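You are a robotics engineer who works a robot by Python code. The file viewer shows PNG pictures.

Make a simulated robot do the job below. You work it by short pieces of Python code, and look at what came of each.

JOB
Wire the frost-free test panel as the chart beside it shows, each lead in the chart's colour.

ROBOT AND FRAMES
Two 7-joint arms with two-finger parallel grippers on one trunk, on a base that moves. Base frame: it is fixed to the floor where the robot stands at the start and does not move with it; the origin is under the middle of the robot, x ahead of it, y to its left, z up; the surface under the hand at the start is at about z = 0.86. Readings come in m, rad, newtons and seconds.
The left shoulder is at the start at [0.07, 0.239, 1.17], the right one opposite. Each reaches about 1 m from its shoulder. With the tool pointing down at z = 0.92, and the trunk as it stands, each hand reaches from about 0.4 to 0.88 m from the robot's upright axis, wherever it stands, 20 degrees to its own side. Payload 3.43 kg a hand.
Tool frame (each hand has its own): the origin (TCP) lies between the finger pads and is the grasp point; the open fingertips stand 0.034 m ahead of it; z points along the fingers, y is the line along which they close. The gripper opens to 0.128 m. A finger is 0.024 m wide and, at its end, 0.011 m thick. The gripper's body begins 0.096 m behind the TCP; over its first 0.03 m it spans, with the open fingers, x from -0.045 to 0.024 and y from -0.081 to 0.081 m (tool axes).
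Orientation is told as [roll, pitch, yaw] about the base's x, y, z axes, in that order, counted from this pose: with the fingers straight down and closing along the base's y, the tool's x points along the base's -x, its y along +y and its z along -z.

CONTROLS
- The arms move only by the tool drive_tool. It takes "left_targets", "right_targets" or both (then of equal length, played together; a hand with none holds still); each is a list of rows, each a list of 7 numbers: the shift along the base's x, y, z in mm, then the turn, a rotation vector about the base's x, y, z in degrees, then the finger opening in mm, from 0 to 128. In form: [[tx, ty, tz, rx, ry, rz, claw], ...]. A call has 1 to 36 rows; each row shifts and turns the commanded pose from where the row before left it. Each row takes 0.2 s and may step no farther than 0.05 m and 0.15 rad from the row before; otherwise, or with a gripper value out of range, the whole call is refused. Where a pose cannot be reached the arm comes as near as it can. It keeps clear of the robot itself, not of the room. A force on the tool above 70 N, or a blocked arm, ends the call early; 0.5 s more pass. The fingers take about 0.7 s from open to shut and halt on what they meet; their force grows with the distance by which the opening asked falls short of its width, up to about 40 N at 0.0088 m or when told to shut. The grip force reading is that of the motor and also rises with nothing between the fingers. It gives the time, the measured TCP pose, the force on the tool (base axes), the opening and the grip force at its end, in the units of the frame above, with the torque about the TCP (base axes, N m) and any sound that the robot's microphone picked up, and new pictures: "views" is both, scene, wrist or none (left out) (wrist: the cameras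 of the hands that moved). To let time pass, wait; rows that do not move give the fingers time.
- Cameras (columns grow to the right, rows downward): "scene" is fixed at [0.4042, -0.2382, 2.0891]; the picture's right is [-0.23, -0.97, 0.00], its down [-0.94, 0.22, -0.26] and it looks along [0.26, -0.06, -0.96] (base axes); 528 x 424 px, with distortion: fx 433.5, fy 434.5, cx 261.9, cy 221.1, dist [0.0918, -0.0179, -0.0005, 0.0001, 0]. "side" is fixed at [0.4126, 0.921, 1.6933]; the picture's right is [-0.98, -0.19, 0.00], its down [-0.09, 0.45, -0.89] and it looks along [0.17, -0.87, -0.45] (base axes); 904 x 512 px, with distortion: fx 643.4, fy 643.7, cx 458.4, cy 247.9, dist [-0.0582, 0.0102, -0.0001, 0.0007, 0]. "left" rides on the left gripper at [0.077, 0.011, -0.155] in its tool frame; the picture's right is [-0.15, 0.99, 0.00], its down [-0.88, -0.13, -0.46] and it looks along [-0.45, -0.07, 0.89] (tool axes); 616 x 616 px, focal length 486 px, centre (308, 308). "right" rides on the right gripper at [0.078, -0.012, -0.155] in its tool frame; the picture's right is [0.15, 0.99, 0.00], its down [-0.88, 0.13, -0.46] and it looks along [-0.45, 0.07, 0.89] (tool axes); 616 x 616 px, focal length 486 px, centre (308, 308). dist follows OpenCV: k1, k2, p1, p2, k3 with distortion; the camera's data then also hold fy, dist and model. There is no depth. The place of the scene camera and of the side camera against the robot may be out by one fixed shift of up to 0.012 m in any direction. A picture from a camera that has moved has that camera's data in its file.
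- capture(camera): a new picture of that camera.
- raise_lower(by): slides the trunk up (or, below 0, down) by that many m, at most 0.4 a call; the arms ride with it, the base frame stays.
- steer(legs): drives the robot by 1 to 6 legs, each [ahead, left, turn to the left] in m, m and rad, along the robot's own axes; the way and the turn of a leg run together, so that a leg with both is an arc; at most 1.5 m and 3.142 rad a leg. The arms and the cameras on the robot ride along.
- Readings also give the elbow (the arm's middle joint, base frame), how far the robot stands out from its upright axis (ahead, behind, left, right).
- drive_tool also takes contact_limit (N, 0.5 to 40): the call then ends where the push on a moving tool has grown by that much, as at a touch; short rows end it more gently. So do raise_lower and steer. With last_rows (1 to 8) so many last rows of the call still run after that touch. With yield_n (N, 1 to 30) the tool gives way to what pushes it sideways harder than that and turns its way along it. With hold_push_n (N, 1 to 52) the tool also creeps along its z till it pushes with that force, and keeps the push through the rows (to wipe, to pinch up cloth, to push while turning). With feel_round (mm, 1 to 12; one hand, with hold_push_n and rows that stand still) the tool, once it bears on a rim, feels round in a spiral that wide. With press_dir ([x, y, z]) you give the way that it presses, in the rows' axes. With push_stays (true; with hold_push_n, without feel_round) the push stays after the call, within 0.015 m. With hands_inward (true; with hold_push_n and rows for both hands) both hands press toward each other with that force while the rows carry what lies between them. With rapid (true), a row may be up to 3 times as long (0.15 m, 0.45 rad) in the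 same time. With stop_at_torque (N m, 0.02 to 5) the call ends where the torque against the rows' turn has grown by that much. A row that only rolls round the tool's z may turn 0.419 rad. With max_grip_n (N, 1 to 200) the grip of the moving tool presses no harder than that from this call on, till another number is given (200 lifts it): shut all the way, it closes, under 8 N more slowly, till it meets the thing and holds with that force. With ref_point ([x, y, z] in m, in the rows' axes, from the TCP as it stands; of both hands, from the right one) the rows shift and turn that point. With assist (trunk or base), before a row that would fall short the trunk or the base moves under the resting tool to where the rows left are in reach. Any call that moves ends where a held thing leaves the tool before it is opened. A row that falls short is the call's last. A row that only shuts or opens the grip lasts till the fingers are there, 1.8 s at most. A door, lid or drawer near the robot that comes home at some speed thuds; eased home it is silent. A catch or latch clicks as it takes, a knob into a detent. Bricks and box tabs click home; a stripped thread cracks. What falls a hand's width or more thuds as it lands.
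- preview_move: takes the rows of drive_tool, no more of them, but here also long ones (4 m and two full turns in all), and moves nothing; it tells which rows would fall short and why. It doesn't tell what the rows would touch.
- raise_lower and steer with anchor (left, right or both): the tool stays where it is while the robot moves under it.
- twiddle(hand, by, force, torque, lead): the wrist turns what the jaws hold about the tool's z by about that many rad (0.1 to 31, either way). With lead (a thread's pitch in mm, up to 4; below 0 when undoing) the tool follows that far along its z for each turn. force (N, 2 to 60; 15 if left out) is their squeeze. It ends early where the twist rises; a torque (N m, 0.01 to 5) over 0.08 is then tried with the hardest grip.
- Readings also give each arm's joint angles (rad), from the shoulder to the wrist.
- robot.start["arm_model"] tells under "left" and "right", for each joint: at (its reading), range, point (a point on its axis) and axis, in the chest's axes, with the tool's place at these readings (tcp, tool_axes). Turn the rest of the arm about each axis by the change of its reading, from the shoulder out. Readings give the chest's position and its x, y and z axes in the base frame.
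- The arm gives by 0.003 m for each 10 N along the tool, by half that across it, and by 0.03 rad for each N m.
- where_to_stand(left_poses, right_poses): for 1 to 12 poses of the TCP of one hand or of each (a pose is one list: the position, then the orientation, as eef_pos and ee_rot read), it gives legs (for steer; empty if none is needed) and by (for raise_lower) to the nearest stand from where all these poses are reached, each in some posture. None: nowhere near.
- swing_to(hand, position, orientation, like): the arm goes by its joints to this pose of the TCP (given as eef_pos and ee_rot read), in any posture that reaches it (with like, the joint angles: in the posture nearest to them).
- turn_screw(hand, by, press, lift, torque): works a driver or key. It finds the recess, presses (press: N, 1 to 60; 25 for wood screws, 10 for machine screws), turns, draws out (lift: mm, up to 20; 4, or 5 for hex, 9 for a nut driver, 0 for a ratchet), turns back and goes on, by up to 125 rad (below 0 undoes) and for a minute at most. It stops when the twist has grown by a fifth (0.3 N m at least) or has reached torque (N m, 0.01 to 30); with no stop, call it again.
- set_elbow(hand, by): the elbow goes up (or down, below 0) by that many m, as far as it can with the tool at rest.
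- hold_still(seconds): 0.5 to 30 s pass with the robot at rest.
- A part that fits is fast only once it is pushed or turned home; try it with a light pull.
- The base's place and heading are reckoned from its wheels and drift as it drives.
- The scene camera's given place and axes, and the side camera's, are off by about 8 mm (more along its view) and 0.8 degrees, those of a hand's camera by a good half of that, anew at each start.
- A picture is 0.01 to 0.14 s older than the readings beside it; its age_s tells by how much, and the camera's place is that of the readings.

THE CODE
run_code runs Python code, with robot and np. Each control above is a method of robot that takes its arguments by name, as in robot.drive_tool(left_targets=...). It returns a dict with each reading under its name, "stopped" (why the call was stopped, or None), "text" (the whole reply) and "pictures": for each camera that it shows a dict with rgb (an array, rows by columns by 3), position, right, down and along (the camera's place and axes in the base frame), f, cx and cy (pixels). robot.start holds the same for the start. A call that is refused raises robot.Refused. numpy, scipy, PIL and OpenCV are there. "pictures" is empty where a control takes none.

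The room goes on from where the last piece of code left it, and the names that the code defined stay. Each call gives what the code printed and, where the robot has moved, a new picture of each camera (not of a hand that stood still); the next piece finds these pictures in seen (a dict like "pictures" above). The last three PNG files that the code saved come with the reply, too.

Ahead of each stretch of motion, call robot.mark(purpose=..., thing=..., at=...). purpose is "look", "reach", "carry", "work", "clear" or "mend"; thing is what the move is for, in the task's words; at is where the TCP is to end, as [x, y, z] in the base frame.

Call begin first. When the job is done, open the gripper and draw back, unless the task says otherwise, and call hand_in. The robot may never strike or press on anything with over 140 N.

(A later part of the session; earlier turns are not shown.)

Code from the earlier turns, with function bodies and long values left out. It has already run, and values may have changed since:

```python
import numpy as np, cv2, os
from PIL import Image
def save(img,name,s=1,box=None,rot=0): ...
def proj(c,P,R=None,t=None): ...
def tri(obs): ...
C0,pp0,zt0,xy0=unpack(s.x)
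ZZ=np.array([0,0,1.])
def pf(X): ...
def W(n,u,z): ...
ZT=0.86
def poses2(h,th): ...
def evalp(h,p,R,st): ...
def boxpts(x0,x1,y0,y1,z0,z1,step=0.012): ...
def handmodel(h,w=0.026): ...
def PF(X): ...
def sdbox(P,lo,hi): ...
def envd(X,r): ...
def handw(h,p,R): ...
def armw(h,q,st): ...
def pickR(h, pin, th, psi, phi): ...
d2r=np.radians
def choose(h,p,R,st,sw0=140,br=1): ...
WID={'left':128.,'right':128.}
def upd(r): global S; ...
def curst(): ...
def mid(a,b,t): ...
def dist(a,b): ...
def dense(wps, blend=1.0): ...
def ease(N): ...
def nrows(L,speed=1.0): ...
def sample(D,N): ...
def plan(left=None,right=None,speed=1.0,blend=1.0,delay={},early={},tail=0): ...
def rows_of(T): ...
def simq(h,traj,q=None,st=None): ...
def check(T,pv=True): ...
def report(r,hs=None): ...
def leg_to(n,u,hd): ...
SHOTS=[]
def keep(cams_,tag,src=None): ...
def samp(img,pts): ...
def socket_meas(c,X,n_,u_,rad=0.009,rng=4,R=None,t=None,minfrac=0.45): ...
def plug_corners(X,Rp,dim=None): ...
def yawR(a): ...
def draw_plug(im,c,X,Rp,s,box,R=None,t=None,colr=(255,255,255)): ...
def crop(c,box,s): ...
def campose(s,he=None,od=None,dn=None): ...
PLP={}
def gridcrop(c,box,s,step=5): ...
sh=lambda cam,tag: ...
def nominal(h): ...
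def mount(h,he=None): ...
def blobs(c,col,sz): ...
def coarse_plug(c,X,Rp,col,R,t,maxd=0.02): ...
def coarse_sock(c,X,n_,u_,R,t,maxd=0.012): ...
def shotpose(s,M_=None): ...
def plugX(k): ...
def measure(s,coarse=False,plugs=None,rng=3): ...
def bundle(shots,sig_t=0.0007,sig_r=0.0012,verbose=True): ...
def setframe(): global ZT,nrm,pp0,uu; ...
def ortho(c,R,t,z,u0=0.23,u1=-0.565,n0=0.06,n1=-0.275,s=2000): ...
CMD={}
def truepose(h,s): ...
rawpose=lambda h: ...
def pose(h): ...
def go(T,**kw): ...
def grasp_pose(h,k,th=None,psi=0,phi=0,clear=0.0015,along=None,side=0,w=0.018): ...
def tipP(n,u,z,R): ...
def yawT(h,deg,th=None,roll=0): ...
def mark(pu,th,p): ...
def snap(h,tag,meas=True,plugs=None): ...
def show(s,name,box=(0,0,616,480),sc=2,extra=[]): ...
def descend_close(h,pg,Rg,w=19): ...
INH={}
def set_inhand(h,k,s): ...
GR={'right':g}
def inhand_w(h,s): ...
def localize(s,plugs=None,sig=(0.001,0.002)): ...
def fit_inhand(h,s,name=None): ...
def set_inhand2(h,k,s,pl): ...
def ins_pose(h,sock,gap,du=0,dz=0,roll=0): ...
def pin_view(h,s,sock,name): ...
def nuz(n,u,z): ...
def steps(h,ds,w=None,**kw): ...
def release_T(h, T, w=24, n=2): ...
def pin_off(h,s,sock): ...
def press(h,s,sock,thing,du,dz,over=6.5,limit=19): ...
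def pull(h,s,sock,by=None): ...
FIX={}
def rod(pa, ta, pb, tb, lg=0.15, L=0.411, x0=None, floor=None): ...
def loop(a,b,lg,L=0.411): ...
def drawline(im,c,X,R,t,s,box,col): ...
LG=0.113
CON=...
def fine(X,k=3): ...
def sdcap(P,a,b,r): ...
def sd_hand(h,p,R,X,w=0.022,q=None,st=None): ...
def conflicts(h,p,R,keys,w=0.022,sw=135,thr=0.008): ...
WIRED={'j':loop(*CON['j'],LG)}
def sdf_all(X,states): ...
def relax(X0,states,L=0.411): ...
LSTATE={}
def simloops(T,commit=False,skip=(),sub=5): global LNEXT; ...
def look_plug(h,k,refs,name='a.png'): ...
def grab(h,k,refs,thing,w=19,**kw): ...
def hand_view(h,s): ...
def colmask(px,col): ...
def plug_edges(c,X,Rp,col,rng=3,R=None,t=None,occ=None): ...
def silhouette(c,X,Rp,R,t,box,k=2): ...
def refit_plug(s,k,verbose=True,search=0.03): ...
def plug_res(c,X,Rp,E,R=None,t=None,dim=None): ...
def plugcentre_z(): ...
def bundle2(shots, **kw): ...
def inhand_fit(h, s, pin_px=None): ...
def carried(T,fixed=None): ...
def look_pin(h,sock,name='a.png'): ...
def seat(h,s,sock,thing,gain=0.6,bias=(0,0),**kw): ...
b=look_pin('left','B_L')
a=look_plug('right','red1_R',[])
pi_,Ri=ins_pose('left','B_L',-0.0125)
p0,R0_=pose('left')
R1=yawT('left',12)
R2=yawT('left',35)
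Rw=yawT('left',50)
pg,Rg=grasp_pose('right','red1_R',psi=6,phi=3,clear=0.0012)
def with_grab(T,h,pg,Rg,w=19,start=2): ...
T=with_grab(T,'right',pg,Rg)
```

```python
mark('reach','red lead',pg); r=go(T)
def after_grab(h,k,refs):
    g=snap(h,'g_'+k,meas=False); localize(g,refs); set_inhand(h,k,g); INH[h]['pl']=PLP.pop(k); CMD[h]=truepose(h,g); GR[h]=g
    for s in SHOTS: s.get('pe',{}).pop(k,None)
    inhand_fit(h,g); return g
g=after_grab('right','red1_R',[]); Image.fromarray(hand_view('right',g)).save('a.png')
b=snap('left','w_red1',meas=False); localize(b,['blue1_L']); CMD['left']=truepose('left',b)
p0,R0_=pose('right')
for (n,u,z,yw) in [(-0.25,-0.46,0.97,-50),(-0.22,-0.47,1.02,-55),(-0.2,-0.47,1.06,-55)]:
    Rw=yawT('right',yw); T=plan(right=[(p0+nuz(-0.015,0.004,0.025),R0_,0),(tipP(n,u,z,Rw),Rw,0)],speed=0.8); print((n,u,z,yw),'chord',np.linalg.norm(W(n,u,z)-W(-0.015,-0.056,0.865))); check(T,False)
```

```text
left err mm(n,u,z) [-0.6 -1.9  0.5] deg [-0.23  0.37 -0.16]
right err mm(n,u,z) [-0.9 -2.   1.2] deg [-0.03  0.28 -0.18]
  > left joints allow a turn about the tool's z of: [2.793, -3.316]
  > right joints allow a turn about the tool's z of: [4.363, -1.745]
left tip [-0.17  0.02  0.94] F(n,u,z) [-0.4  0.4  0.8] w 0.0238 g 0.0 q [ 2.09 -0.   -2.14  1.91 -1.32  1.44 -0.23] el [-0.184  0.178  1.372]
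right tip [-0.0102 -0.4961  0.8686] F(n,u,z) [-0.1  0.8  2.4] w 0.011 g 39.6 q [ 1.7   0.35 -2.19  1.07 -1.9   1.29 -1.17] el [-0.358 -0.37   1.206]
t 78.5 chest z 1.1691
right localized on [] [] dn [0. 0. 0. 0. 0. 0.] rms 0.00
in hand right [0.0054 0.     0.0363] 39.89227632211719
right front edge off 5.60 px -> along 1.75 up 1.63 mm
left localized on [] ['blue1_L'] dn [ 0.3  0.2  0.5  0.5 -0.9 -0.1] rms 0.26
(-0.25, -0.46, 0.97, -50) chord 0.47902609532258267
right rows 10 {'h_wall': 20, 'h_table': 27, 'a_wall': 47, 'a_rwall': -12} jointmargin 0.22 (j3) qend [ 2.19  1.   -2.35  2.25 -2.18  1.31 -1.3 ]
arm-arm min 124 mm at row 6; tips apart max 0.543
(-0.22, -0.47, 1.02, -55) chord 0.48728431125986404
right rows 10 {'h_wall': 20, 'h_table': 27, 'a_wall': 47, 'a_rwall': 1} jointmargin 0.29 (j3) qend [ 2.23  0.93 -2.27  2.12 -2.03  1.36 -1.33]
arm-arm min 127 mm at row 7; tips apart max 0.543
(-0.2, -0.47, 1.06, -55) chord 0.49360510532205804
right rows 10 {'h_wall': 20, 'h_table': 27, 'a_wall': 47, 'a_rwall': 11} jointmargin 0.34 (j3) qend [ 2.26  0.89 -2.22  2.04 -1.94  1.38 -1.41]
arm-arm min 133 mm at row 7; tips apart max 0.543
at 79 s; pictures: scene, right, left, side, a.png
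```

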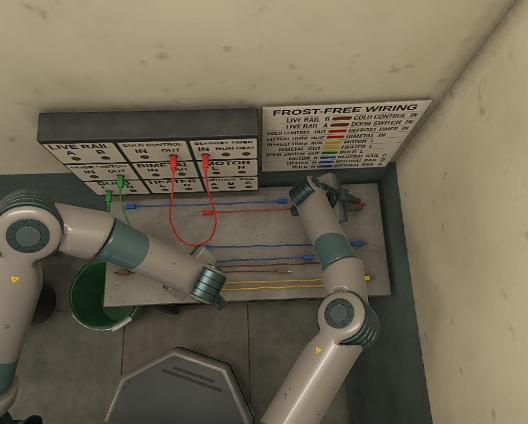

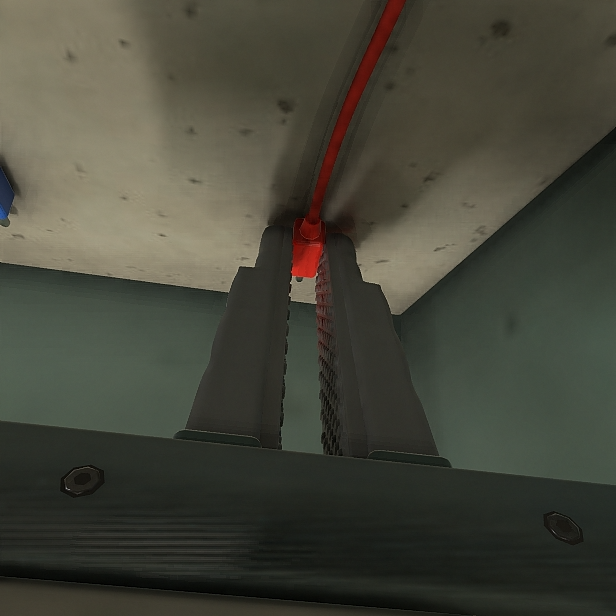

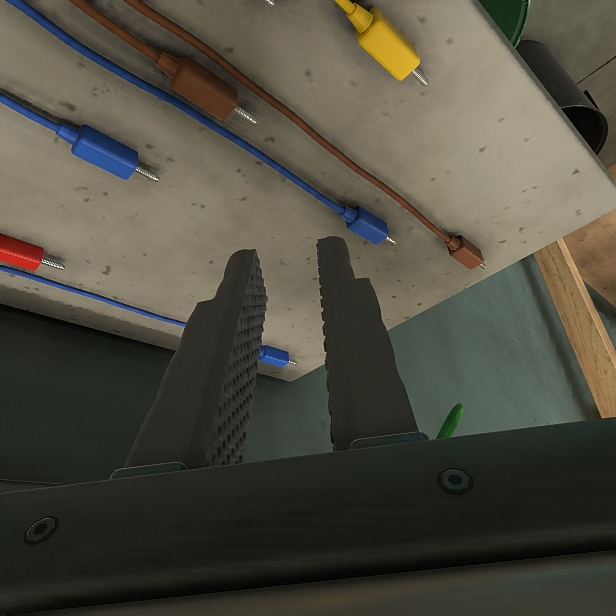

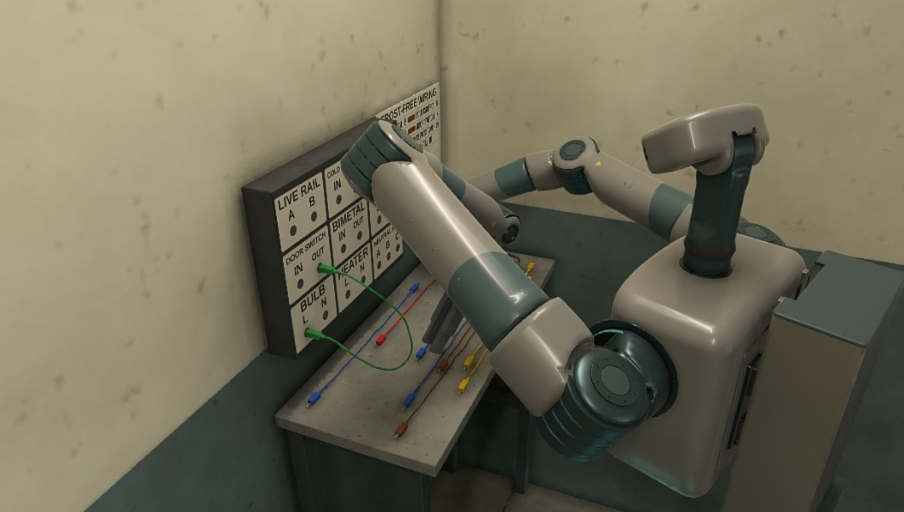

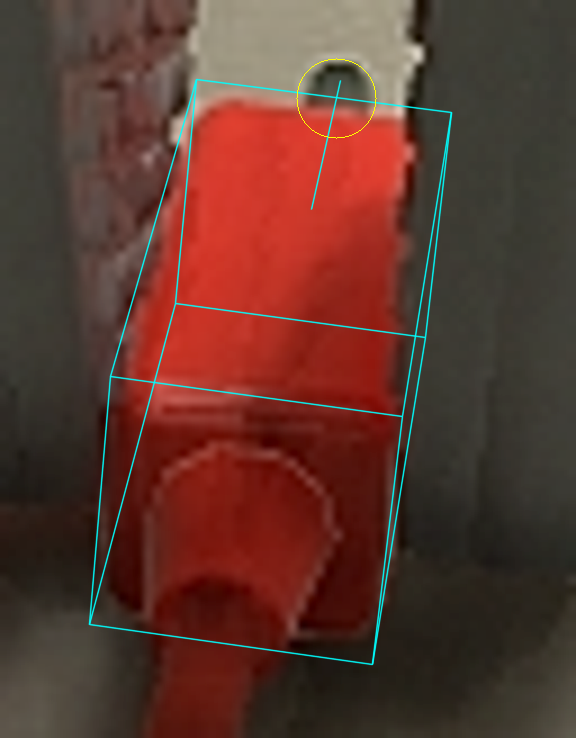

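```python
for (n,u,z,yw,thd) in [(-0.27,-0.44,0.93,-70,40),(-0.27,-0.44,0.93,-85,40),(-0.27,-0.44,0.95,-80,50),(-0.25,-0.46,0.95,-85,50),(-0.29,-0.42,0.95,-85,45),(-0.22,-0.47,0.95,-80,45)]:
    Rw=yawT('right',yw,thd); T=plan(right=[(p0+nuz(-0.015,0.004,0.025),R0_,0),(tipP(n,u,z,Rw),Rw,0)],speed=0.8); print((n,u,z,yw,thd),'chord %.3f'%np.linalg.norm(W(n,u,z)-W(-0.015,-0.056,0.865))); check(T,False)
sv=PLP['red1_L'].copy()
for n,u,yw in[(-0.025,-0.075,12),(-0.03,-0.08,18),(-0.035,-0.09,25),(-0.045,-0.1,28)]:
    PLP['red1_L']=np.r_[W(n,u,0)[:2],pp0[3]+np.pi/2-d2r(yw)]; pg,Rg=grasp_pose('left','red1_L',psi=8,phi=4); print((n,u,yw),int(envd(*handw('left',pg,Rg))['panel']*1000),evalp('left',pg,Rg,curst())[0],conflicts('left',pg,Rg,'ej'),pf(pg-0.236*Rg[:,2]))
PLP['red1_L']=sv
```

```text
(-0.27, -0.44, 0.93, -70, 40) chord 0.466
right rows 10 {'h_wall': 20, 'h_table': 27, 'a_wall': 47, 'a_rwall': 10} jointmargin 0.24 (j3) qend [ 2.06  0.83 -2.32  2.23 -2.11  1.51 -0.85]
arm-arm min 90 mm at row 8; tips apart max 0.543
(-0.27, -0.44, 0.93, -85, 40) chord 0.466
right rows 10 {'h_wall': 20, 'h_table': 27, 'a_wall': 47, 'a_rwall': 28} jointmargin 0.29 (j3) qend [ 2.02  0.74 -2.28  2.11 -1.94  1.6  -0.67]
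arm-arm min 73 mm at row 10; tips apart max 0.543
(-0.27, -0.44, 0.95, -80, 50) chord 0.469
right rows 10 {'h_wall': 20, 'h_table': 27, 'a_wall': 47, 'a_rwall': 43} jointmargin 0.22 (j3) qend [ 2.04  0.68 -2.34  2.2  -2.07  1.7  -0.6 ]
arm-arm min 49 mm at row 10; tips apart max 0.543
(-0.25, -0.46, 0.95, -85, 50) chord 0.475
right rows 10 {'h_wall': 20, 'h_table': 27, 'a_wall': 47, 'a_rwall': 48} jointmargin 0.23 (j3) qend [ 2.02  0.66 -2.33  2.07 -2.02  1.68 -0.63]
arm-arm min 62 mm at row 10; tips apart max 0.543
(-0.29, -0.42, 0.95, -85, 45) chord 0.464
right rows 11 {'h_wall': 20, 'h_table': 27, 'a_wall': 47, 'a_rwall': 41} jointmargin 0.28 (j3) qend [ 2.04  0.69 -2.29  2.21 -1.94  1.7  -0.55]
arm-arm min 41 mm at row 11; tips apart max 0.543
(-0.22, -0.47, 0.95, -80, 45) chord 0.470
right rows 9 {'h_wall': 20, 'h_table': 27, 'a_wall': 47, 'a_rwall': 38} jointmargin 0.26 (j3) qend [ 2.03  0.7  -2.3   1.99 -2.03  1.56 -0.81]
arm-arm min 86 mm at row 9; tips apart max 0.543
(-0.025, -0.075, 12) -4 0.26738437869968923 j:arm-20 [-0.0891 -0.2048  1.0963]
(-0.03, -0.08, 18) 5 0.28688795959385277 j:arm-20 [-0.1073 -0.2024  1.0963]
(-0.035, -0.09, 25) 18 0.29495479146804726 j:arm-33 [-0.1267 -0.2021  1.0963]
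(-0.045, -0.1, 28) 31 0.2893427150551445 j:arm-34 [-0.1424 -0.2071  1.0963]
at 79 s; pictures: none, as the robot has not moved
```

```python
Rw=yawT('right',-82,46); T=plan(right=[(p0+nuz(-0.012,0.008,0.05),R0_,0),(tipP(-0.12,-0.475,0.975,Rw),Rw,0),(tipP(-0.265,-0.455,0.975,Rw),Rw,0)],speed=0.7); check(T,False); simloops(T)
mark('carry','red lead',T['right'][-1][0]); r=go(T)
b=snap('left','w_red1b',meas=False); localize(b,['blue2_L','blue3_L','brown1_L','yel2_L']); CMD['left']=truepose('left',b)
s=robot.capture(camera='scene')['pictures']['scene']; Image.fromarray(ortho(s,*FIX['scene'],ZT+0.005)).save('a.png')
save(robot.capture(camera='side')['pictures']['side']['rgb'],'b.png',4,(280,220,560,450))
```

```text
right rows 12 {'h_wall': 20, 'h_table': 27, 'a_wall': 47, 'a_rwall': 33} jointmargin 0.26 (j3) qend [ 2.1   0.73 -2.3   2.14 -1.98  1.66 -0.72]
arm-arm min 67 mm at row 11; tips apart max 0.543
 loop j min gap 26 mm, max push 0 mm, end [0. 0. 0.] 
right err mm(n,u,z) [-1.3  3.1 -1.1] deg [0.39 0.02 0.11]
  > right joints allow a turn about the tool's z of: [3.84, -2.269]
right tip [-0.265 -0.455  0.975] F(n,u,z) [-0.2  0.6  0.6] w 0.011 g 39.6 q [ 2.05  0.77 -2.22  2.15 -2.    1.72 -0.74] el [-0.514 -0.478  1.3  ]
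t 82.1 chest z 1.1681
left localized on [] ['blue2_L', 'blue3_L', 'brown1_L', 'yel2_L'] dn [ 0.9  0.1  0.3  0.7 -1.  -0.5] rms 0.46
at 82 s; pictures: scene, right, side, a.png, b.png
```

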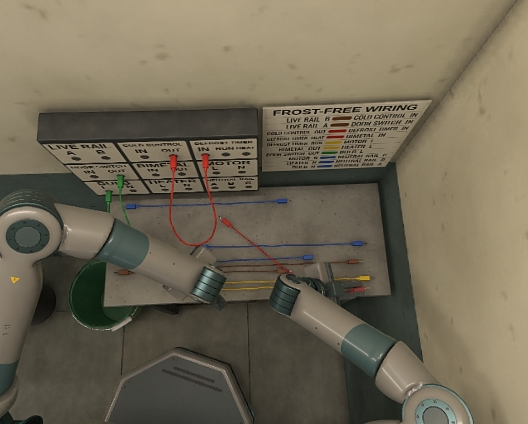

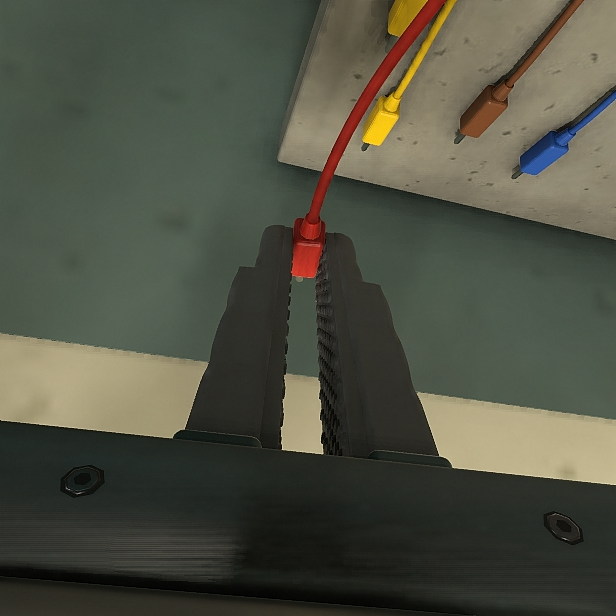

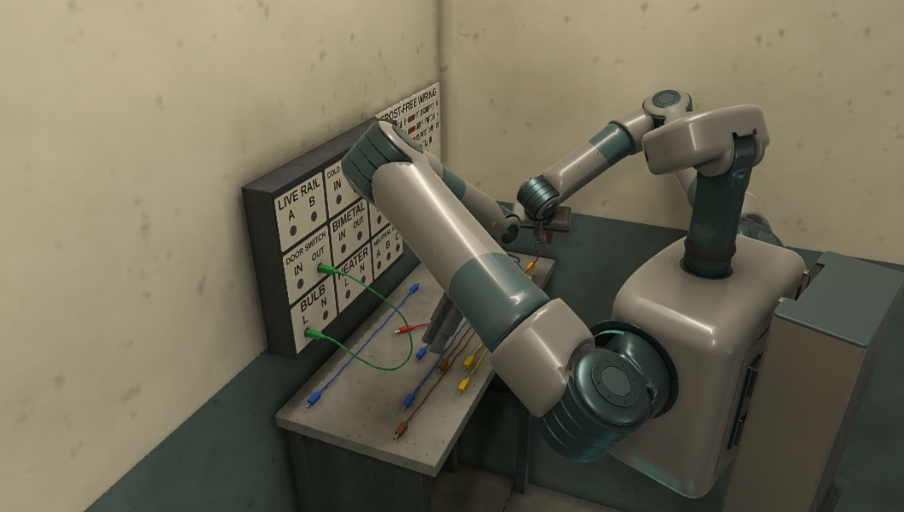

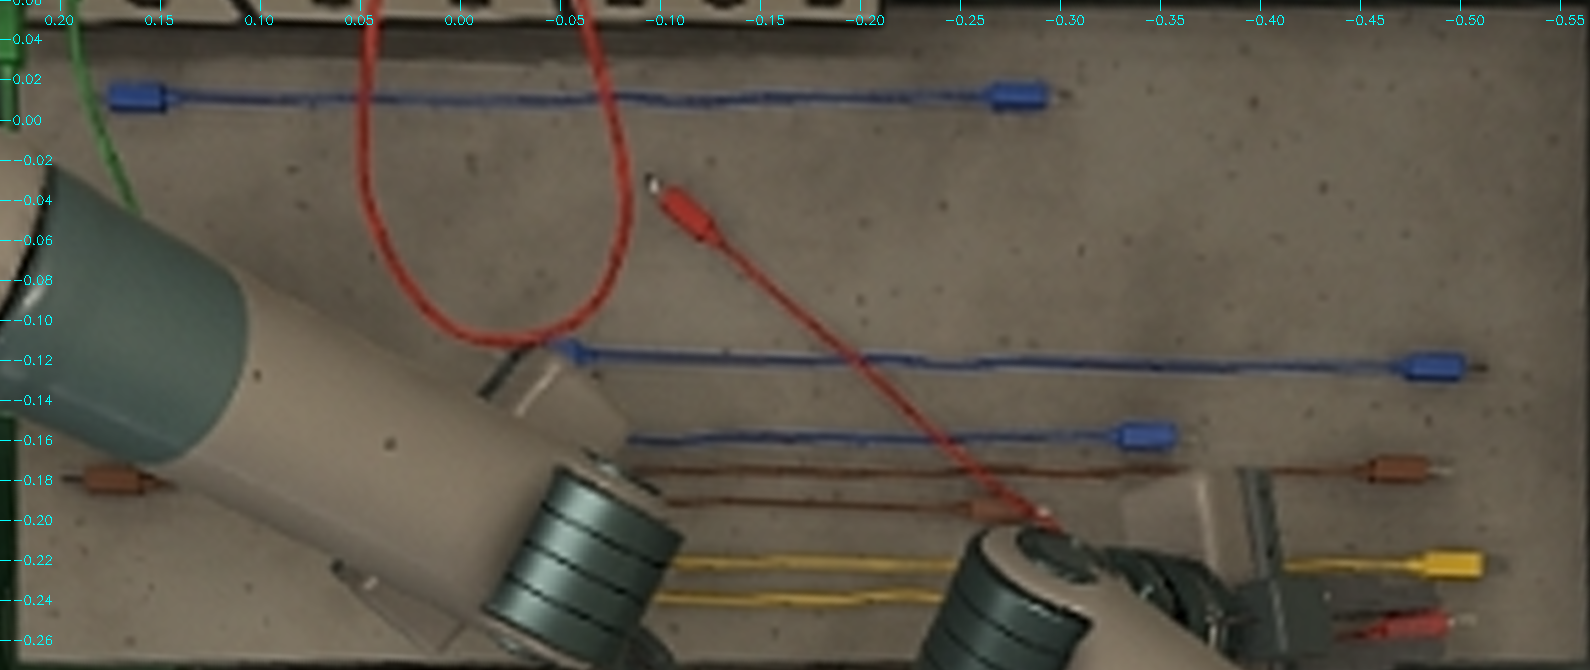

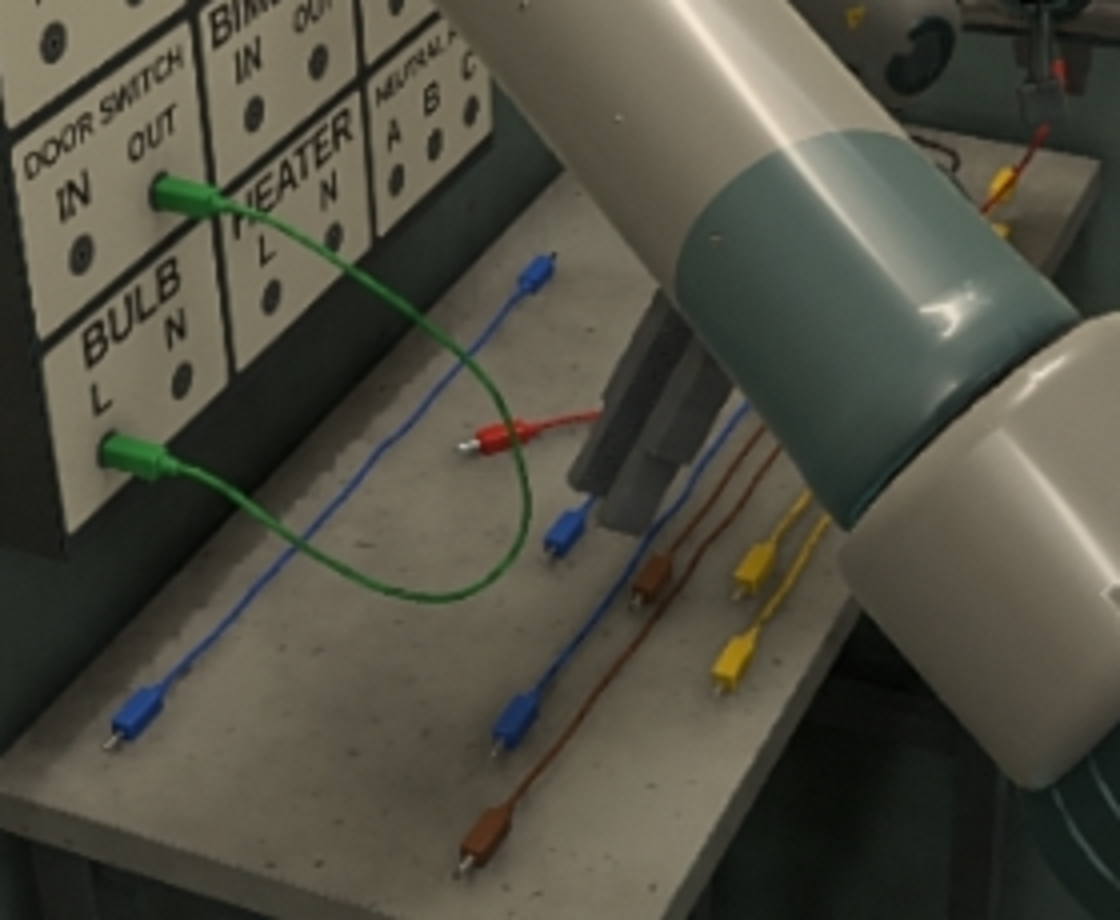

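```python
def fixcam(k,c):
    c=dict(c); R,t=FIX[k]; c['right'],c['down'],c['along']=R; c['position']=t; return c
cs=fixcam('scene',s); cd=fixcam('side',seen['side'])
for nm,(n,u),a_ in[('pin',(-0.028,-0.094),(459,448)),('relief',(-0.061,-0.129),(541,427)),('cable',(-0.078,-0.146),(600,415))]:
    uv=proj(cs,W(n,u,ZT+0.005)); print(nm,pf(tri([(cs,uv),(cd,(280+a_[0]/4,220+a_[1]/4))])))
PLP['red1_L']=np.r_[W(-0.046,-0.114,0)[:2],pp0[3]+d2r(47)]
pg,Rg=grasp_pose('left','red1_L'); print(envd(*handw('left',pg,Rg)))
T=plan(left=[(pg+nuz(-0.05,0.03,0.03),Rg,24),(pg+0.017*ZZ,Rg,24)],speed=0.7); check(T); simloops(T)
```

```text
pin [-0.0288 -0.0942  0.865 ]
relief [-0.0621 -0.1293  0.8654]
cable [-0.0849 -0.1477  0.8692]
{'panel': np.float64(0.03542398795222064), 'wall': np.float64(0.08497779509839669), 'rwall': np.float64(0.28974682301579074), 'table': np.float64(0.03012166756362511)}
left rows 9 {'h_panel': 35, 'h_table': 47} jointmargin 0.18 (j2) qend [ 1.82 -0.22 -2.21  1.15 -1.4   1.5  -0.71]
arm-arm min 19 mm at row 5; tips apart max 0.481
preview: every row is in reach
 loop j min gap 0 mm, max push 31 mm, end [ 20.   9. -23.] 6:l.arm/1 7:l.arm/8 8:l.arm/21 9:l.arm/28
at 82 s; pictures: scene, side
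```

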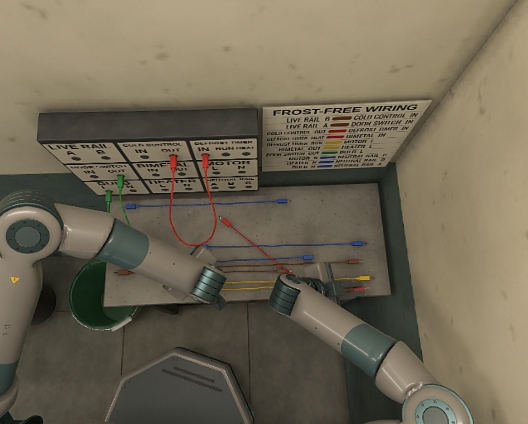

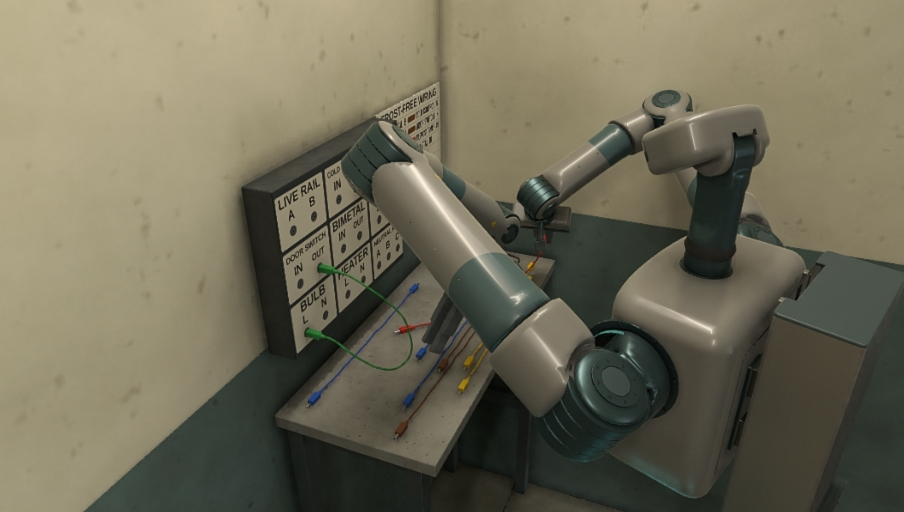

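```python
T=plan(left=[(pg+nuz(-0.025,0.05,0.028),Rg,24),(pg+0.017*ZZ,Rg,24)],speed=0.7); check(T,False); simloops(T,True)
mark('reach','red lead',pg+0.017*ZZ); r=go(T)
b=look_plug('left','red1_L',['blue1_L','blue2_L'])
```

```text
left rows 9 {'h_panel': 35, 'h_table': 47} jointmargin 0.18 (j2) qend [ 1.82 -0.22 -2.21  1.15 -1.4   1.5  -0.71]
arm-arm min 43 mm at row 4; tips apart max 0.481
 loop j min gap 0 mm, max push 31 mm, end [ 20.   9. -23.] 4:l.arm/0 5:l.arm/2 6:l.arm/16 7:l.arm/26 8:l.arm/30 9:l.arm/31
left err mm(n,u,z) [-2.2  0.2  1.2] deg [0.06 0.01 0.38]
  > left joints allow a turn about the tool's z of: [2.269, -3.665]
left tip [-0.0466 -0.1146  0.8836] F(n,u,z) [ 0.2 -1.1  0.7] w 0.0238 g 0.1 q [ 1.79 -0.18 -2.11  1.18 -1.49  1.57 -0.68] el [-0.184  0.101  1.24 ]
t 84.5 chest z 1.1682
left localized on [] ['blue1_L', 'blue2_L'] dn [ 1.2 -0.1 -0.  -0.8  0.3 -0.8] rms 0.22
red1_L moved n,u mm [-1.1  2.1] yaw to table -42.4 pts 57 rms 0.58 at [-0.0471 -0.1119]
at 84 s; pictures: scene, left, side, a.png
```

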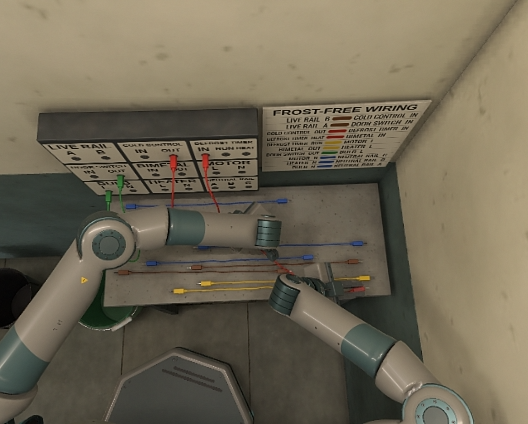

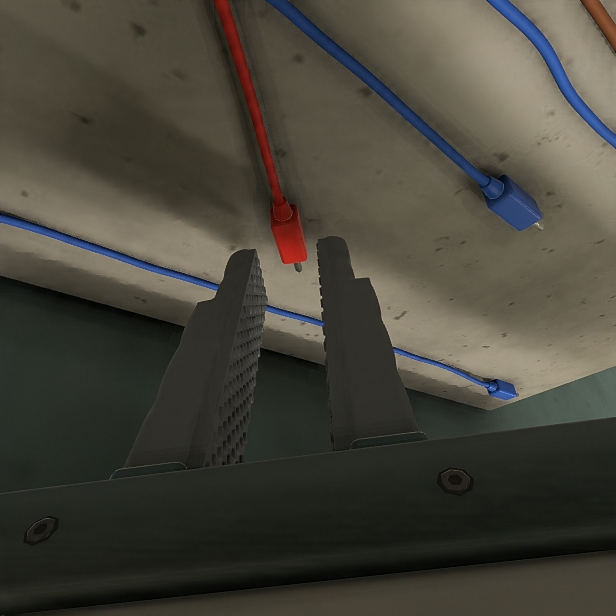

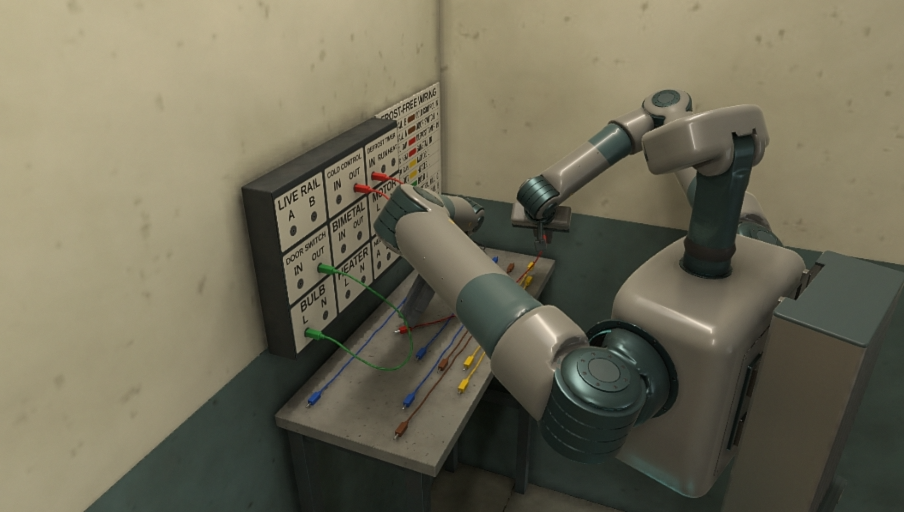

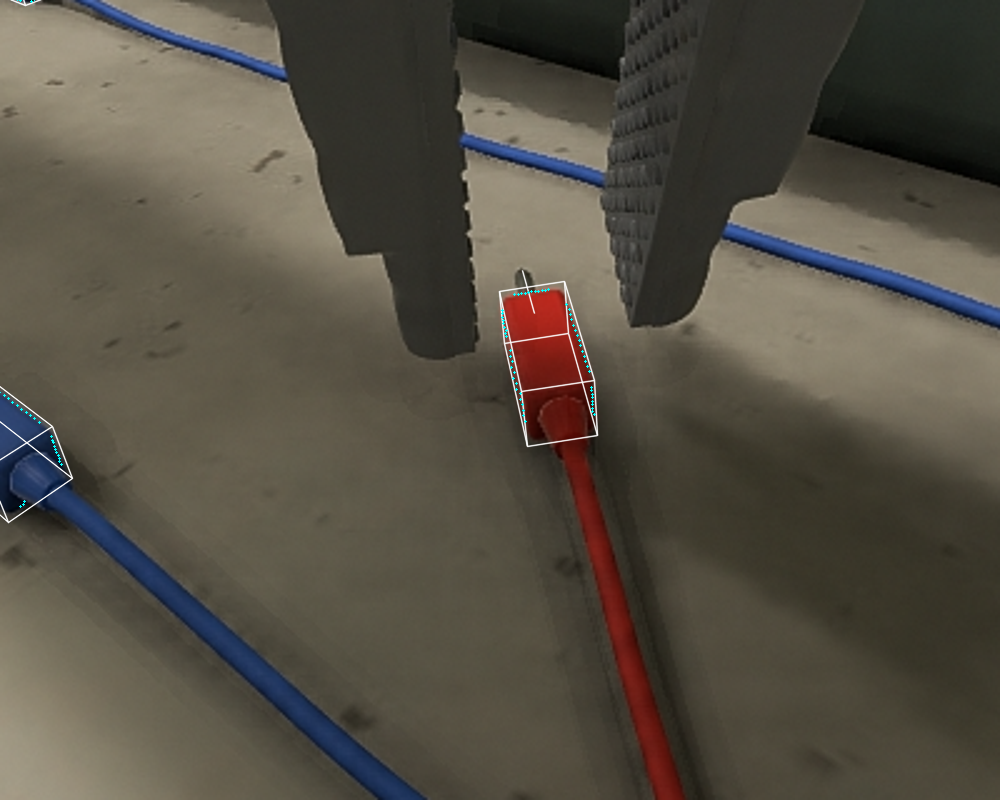

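```python
g=grab('left','red1_L',['blue1_L','blue2_L'],'red lead',clear=0.0012); inhand_fit('left',g)
a=snap('right','c_red1',meas=False); localize(a,['yel1_R','brown1_R','blue2_R']); CMD['right']=truepose('right',a); inhand_fit('right',a)
Image.fromarray(np.hstack([hand_view('left',g),hand_view('right',a)])).save('a.png')
pr,Rr=ins_pose('right','DT_HEAT',0.006); pl,Rl=ins_pose('left','BM_IN',0.006); p0,R0_=pose('left')
R1=yawT('right',-45); R2=yawT('left',25)
T=plan(right=[(tipP(-0.19,-0.35,1.06,R1),R1,0),(pr+nuz(-0.075,-0.02,-0.01),Rr,0),(pr,Rr,0)],left=[(p0+nuz(-0.015,0.005,0.02),R0_,0),(tipP(-0.155,-0.02,0.96,R2),R2,0),(pl+nuz(-0.115,0,-0.005),Rl,0),(pl,Rl,0)],blend=1.1,speed=0.85,tail=1); check(T); simloops(T); X=carried(T); print(PF(X)[::2])
```

```text
clear {'panel': 35, 'wall': 85, 'rwall': 290, 'table': 29}
left err mm(n,u,z) [-0.6 -3.9  1.1] deg [ 0.31 -0.09 -0.26]
  > left joints allow a turn about the tool's z of: [2.269, -3.665]
left tip [-0.0476 -0.1126  0.8663] F(n,u,z) [ 0.7 -0.3  0.8] w 0.0109 g 39.8 q [ 1.76 -0.19 -2.12  1.16 -1.5   1.56 -0.68] el [-0.183  0.094  1.23 ]
t 86.2 chest z 1.1672
left localized on [] ['blue1_L', 'blue2_L'] dn [ 0.8  0.5 -0.4 -1.8  1.1 -0.6] rms 0.27
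in hand left [-0.0009  0.      0.0372] 32.17115899160312
left front edge off 0.33 px -> along 0.12 up 0.09 mm
right localized on [] ['yel1_R', 'brown1_R', 'blue2_R'] dn [-0.3  0.6  0.4  0.4  0.1 -0.3] rms 0.30
right front edge off 5.78 px -> along 1.81 up 1.69 mm
left rows 18 {'h_panel': 35, 'h_table': 30} jointmargin 0.21 (j2) qend [ 2.22  0.44 -1.89  1.91 -1.58  1.47 -1.38]
right rows 18 {'h_panel': 45, 'a_rwall': 23} jointmargin 0.29 (j6) qend [ 2.23  0.51 -1.8   1.67 -1.5   1.14 -2.29]
arm-arm min 29 mm at row 4; tips apart max 0.412
preview: every row is in reach
 loop j min gap -8 mm, max push 43 mm, end [ 3.  1. -4.] 1:l.arm/43
 carried cable: height over table [4, 6, 11, 22, 36, 51, 69, 91, 116, 141, 167, 193, 217, 233, 240, 243, 243, 244, 244] max chord 0.394 {}
[[-0.048   0.0301  1.1259]
 [-0.0881  0.0242  1.1203]
 [-0.1236  0.0064  1.1102]
 [-0.1516 -0.0226  1.1034]
 [-0.1691 -0.0594  1.1055]
 [-0.1738 -0.0978  1.1186]
 [-0.1659 -0.1313  1.1408]
 [-0.1477 -0.1561  1.1677]
 [-0.1212 -0.1722  1.1947]
 [-0.0876 -0.1808  1.2165]
 [-0.048  -0.1833  1.2261]]
at 86 s; pictures: scene, left, side, a.png
```

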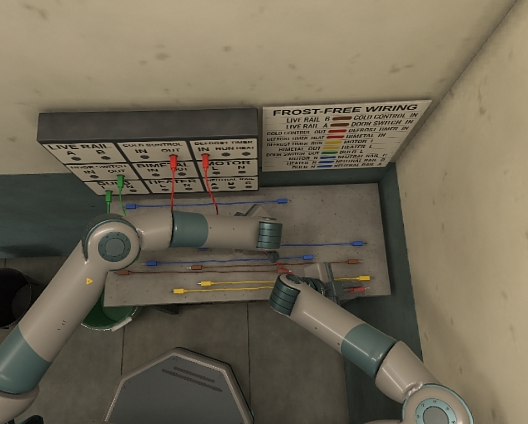

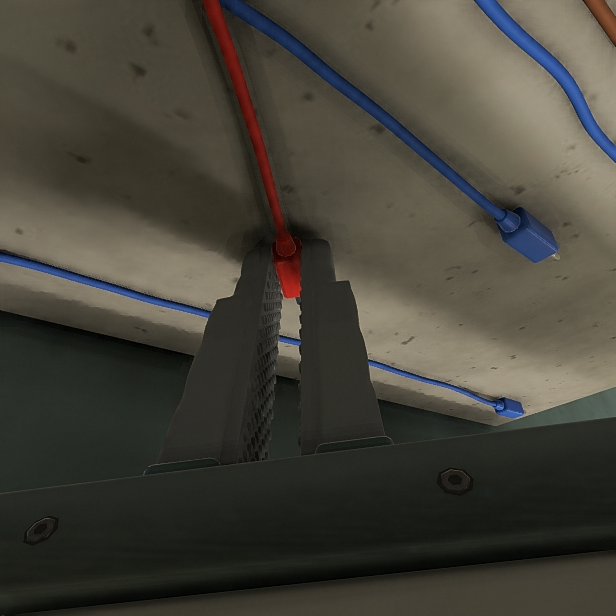

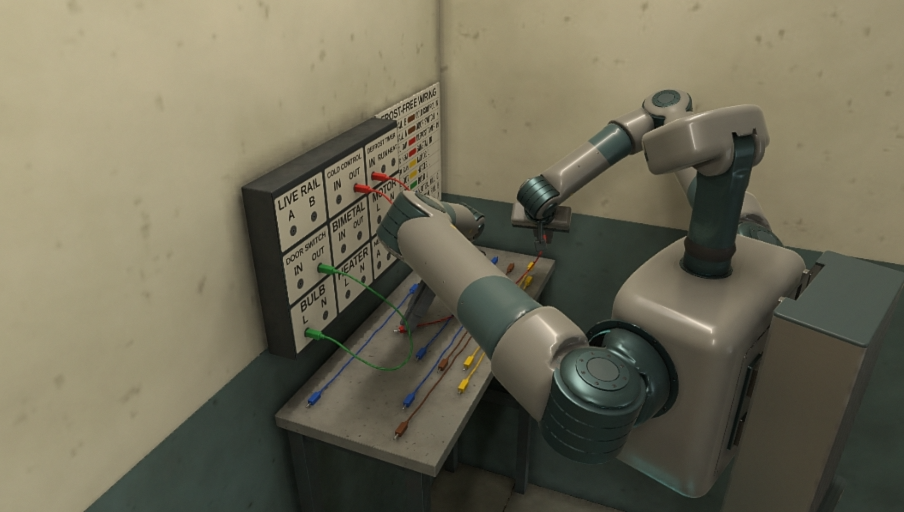

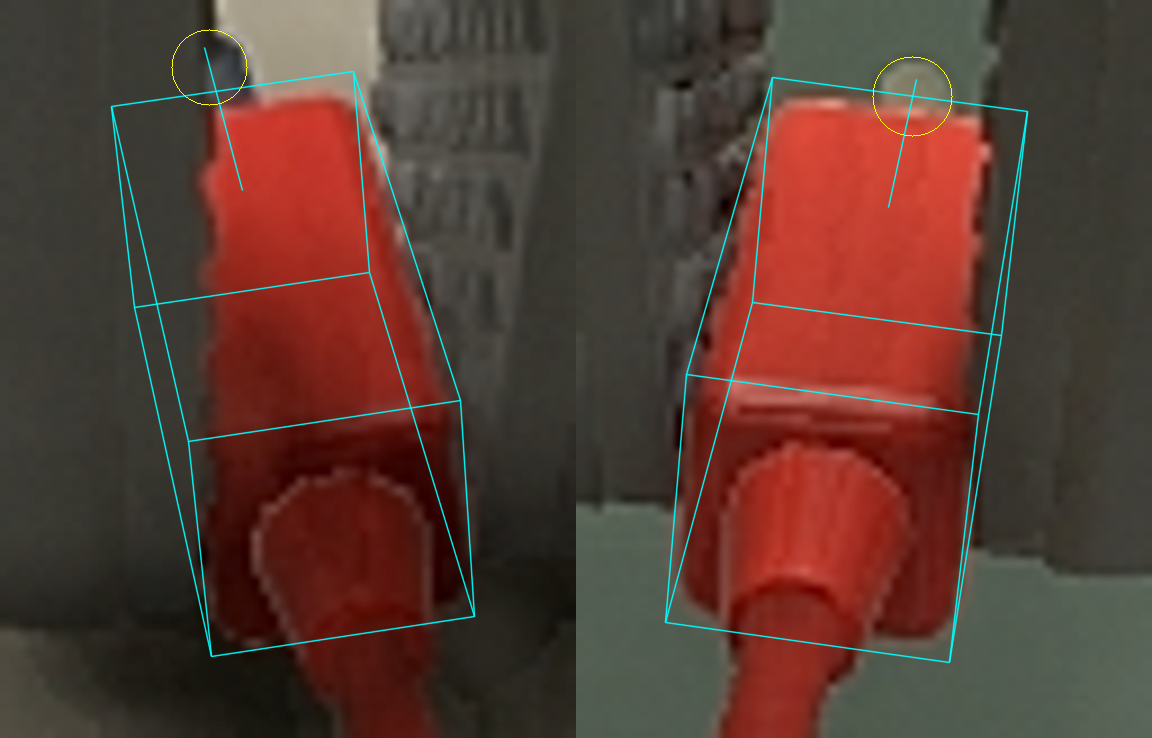

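```python
R1=yawT('right',-65,44); R3=yawT('right',-25); R2=yawT('left',22)
T=plan(right=[(tipP(-0.20,-0.42,1.07,R1),R1,0),(tipP(-0.13,-0.27,1.18,R3),R3,0),(pr+nuz(-0.055,-0.005,0),Rr,0),(pr,Rr,0)],left=[(p0+nuz(-0.01,0.015,0.02),R0_,0),(tipP(-0.135,0.0,0.94,R2),R2,0),(pl+nuz(-0.115,-0.005,-0.005),Rl,0),(pl,Rl,0)],blend=1.1,speed=0.85,tail=1); check(T); simloops(T); X=carried(T)
```

```text
left rows 17 {'h_panel': 35, 'h_table': 30} jointmargin 0.21 (j2) qend [ 2.24  0.43 -1.92  1.91 -1.57  1.44 -1.38]
right rows 17 {'h_panel': 45, 'a_rwall': 23} jointmargin 0.29 (j6) qend [ 2.2   0.51 -1.76  1.67 -1.52  1.16 -2.29]
arm-arm min 49 mm at row 2; tips apart max 0.412
preview: every row is in reach
 loop j min gap -9 mm, max push 44 mm, end [ 1.  0. -1.] 1:l.arm/44 2:l.arm/39
 carried cable: height over table [4, 11, 26, 41, 53, 65, 84, 110, 141, 168, 194, 218, 235, 241, 243, 243, 244, 244] max chord 0.394 {}
at 86 s; pictures: scene, side
```

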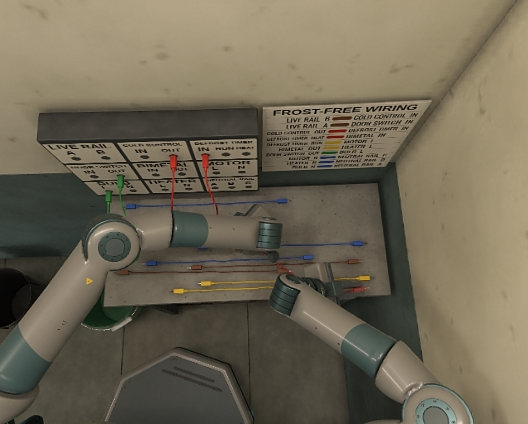

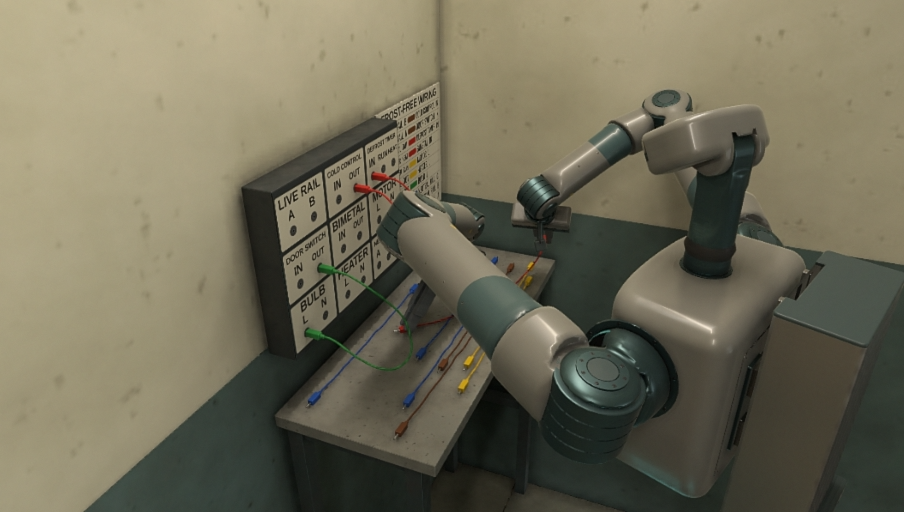

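```python
mark('carry','red lead',pr); r=go(T); LSTATE.clear()
a=look_pin('right','DT_HEAT','a.png'); b=look_pin('left','BM_IN','b.png')
```

```text
left err mm(n,u,z) [1.3 1.  1. ] deg [-0.11 -0.07  0.31]
right err mm(n,u,z) [ 0.4 -0.7  1.6] deg [-0.18 -0.24 -0.14]
  > left joints allow a turn about the tool's z of: [1.571, -4.363]
  > right joints allow a turn about the tool's z of: [5.236, -0.698]
left tip [-0.0366  0.0301  1.1281] F(n,u,z) [-0.4  0.9 -0.7] w 0.0109 g 39.8 q [ 2.24  0.43 -1.91  1.91 -1.57  1.46 -1.37] el [-0.177  0.366  1.412]
right tip [-0.0332 -0.1833  1.2296] F(n,u,z) [-1.1 -0.2 -0.4] w 0.011 g 40.6 q [ 2.2   0.52 -1.74  1.68 -1.54  1.18 -2.28] el [-0.47  -0.398  1.394]
t 90.7 chest z 1.1672
right localized on ['DT_RUN', 'BM_OUT', 'M_L', 'M_N', 'H_N', 'NR_A'] [] dn [ 0.9  0.7  0.6  0.4 -1.  -0.6] rms 0.38
right front edge off 5.91 px -> along 1.85 up 1.72 mm
right pin tip - socket (n,u,z) mm [-4.71 -0.2   1.45] axis yaw,pitch deg [0.  0.4] box [269 216 329 306]
left localized on ['DS_IN', 'BM_OUT', 'M_L', 'B_N', 'H_L', 'H_N', 'NR_A', 'NR_B'] [] dn [-1.2  1.4  0.5 -0.8  0.5 -0.4] rms 0.48
left front edge off 0.79 px -> along 0.28 up 0.22 mm
left pin tip - socket (n,u,z) mm [-4.22  1.7   0.65] axis yaw,pitch deg [0.4 0.1] box [270 239 330 329]
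at 91 s; pictures: scene, right, left, side, a.png, b.png
```

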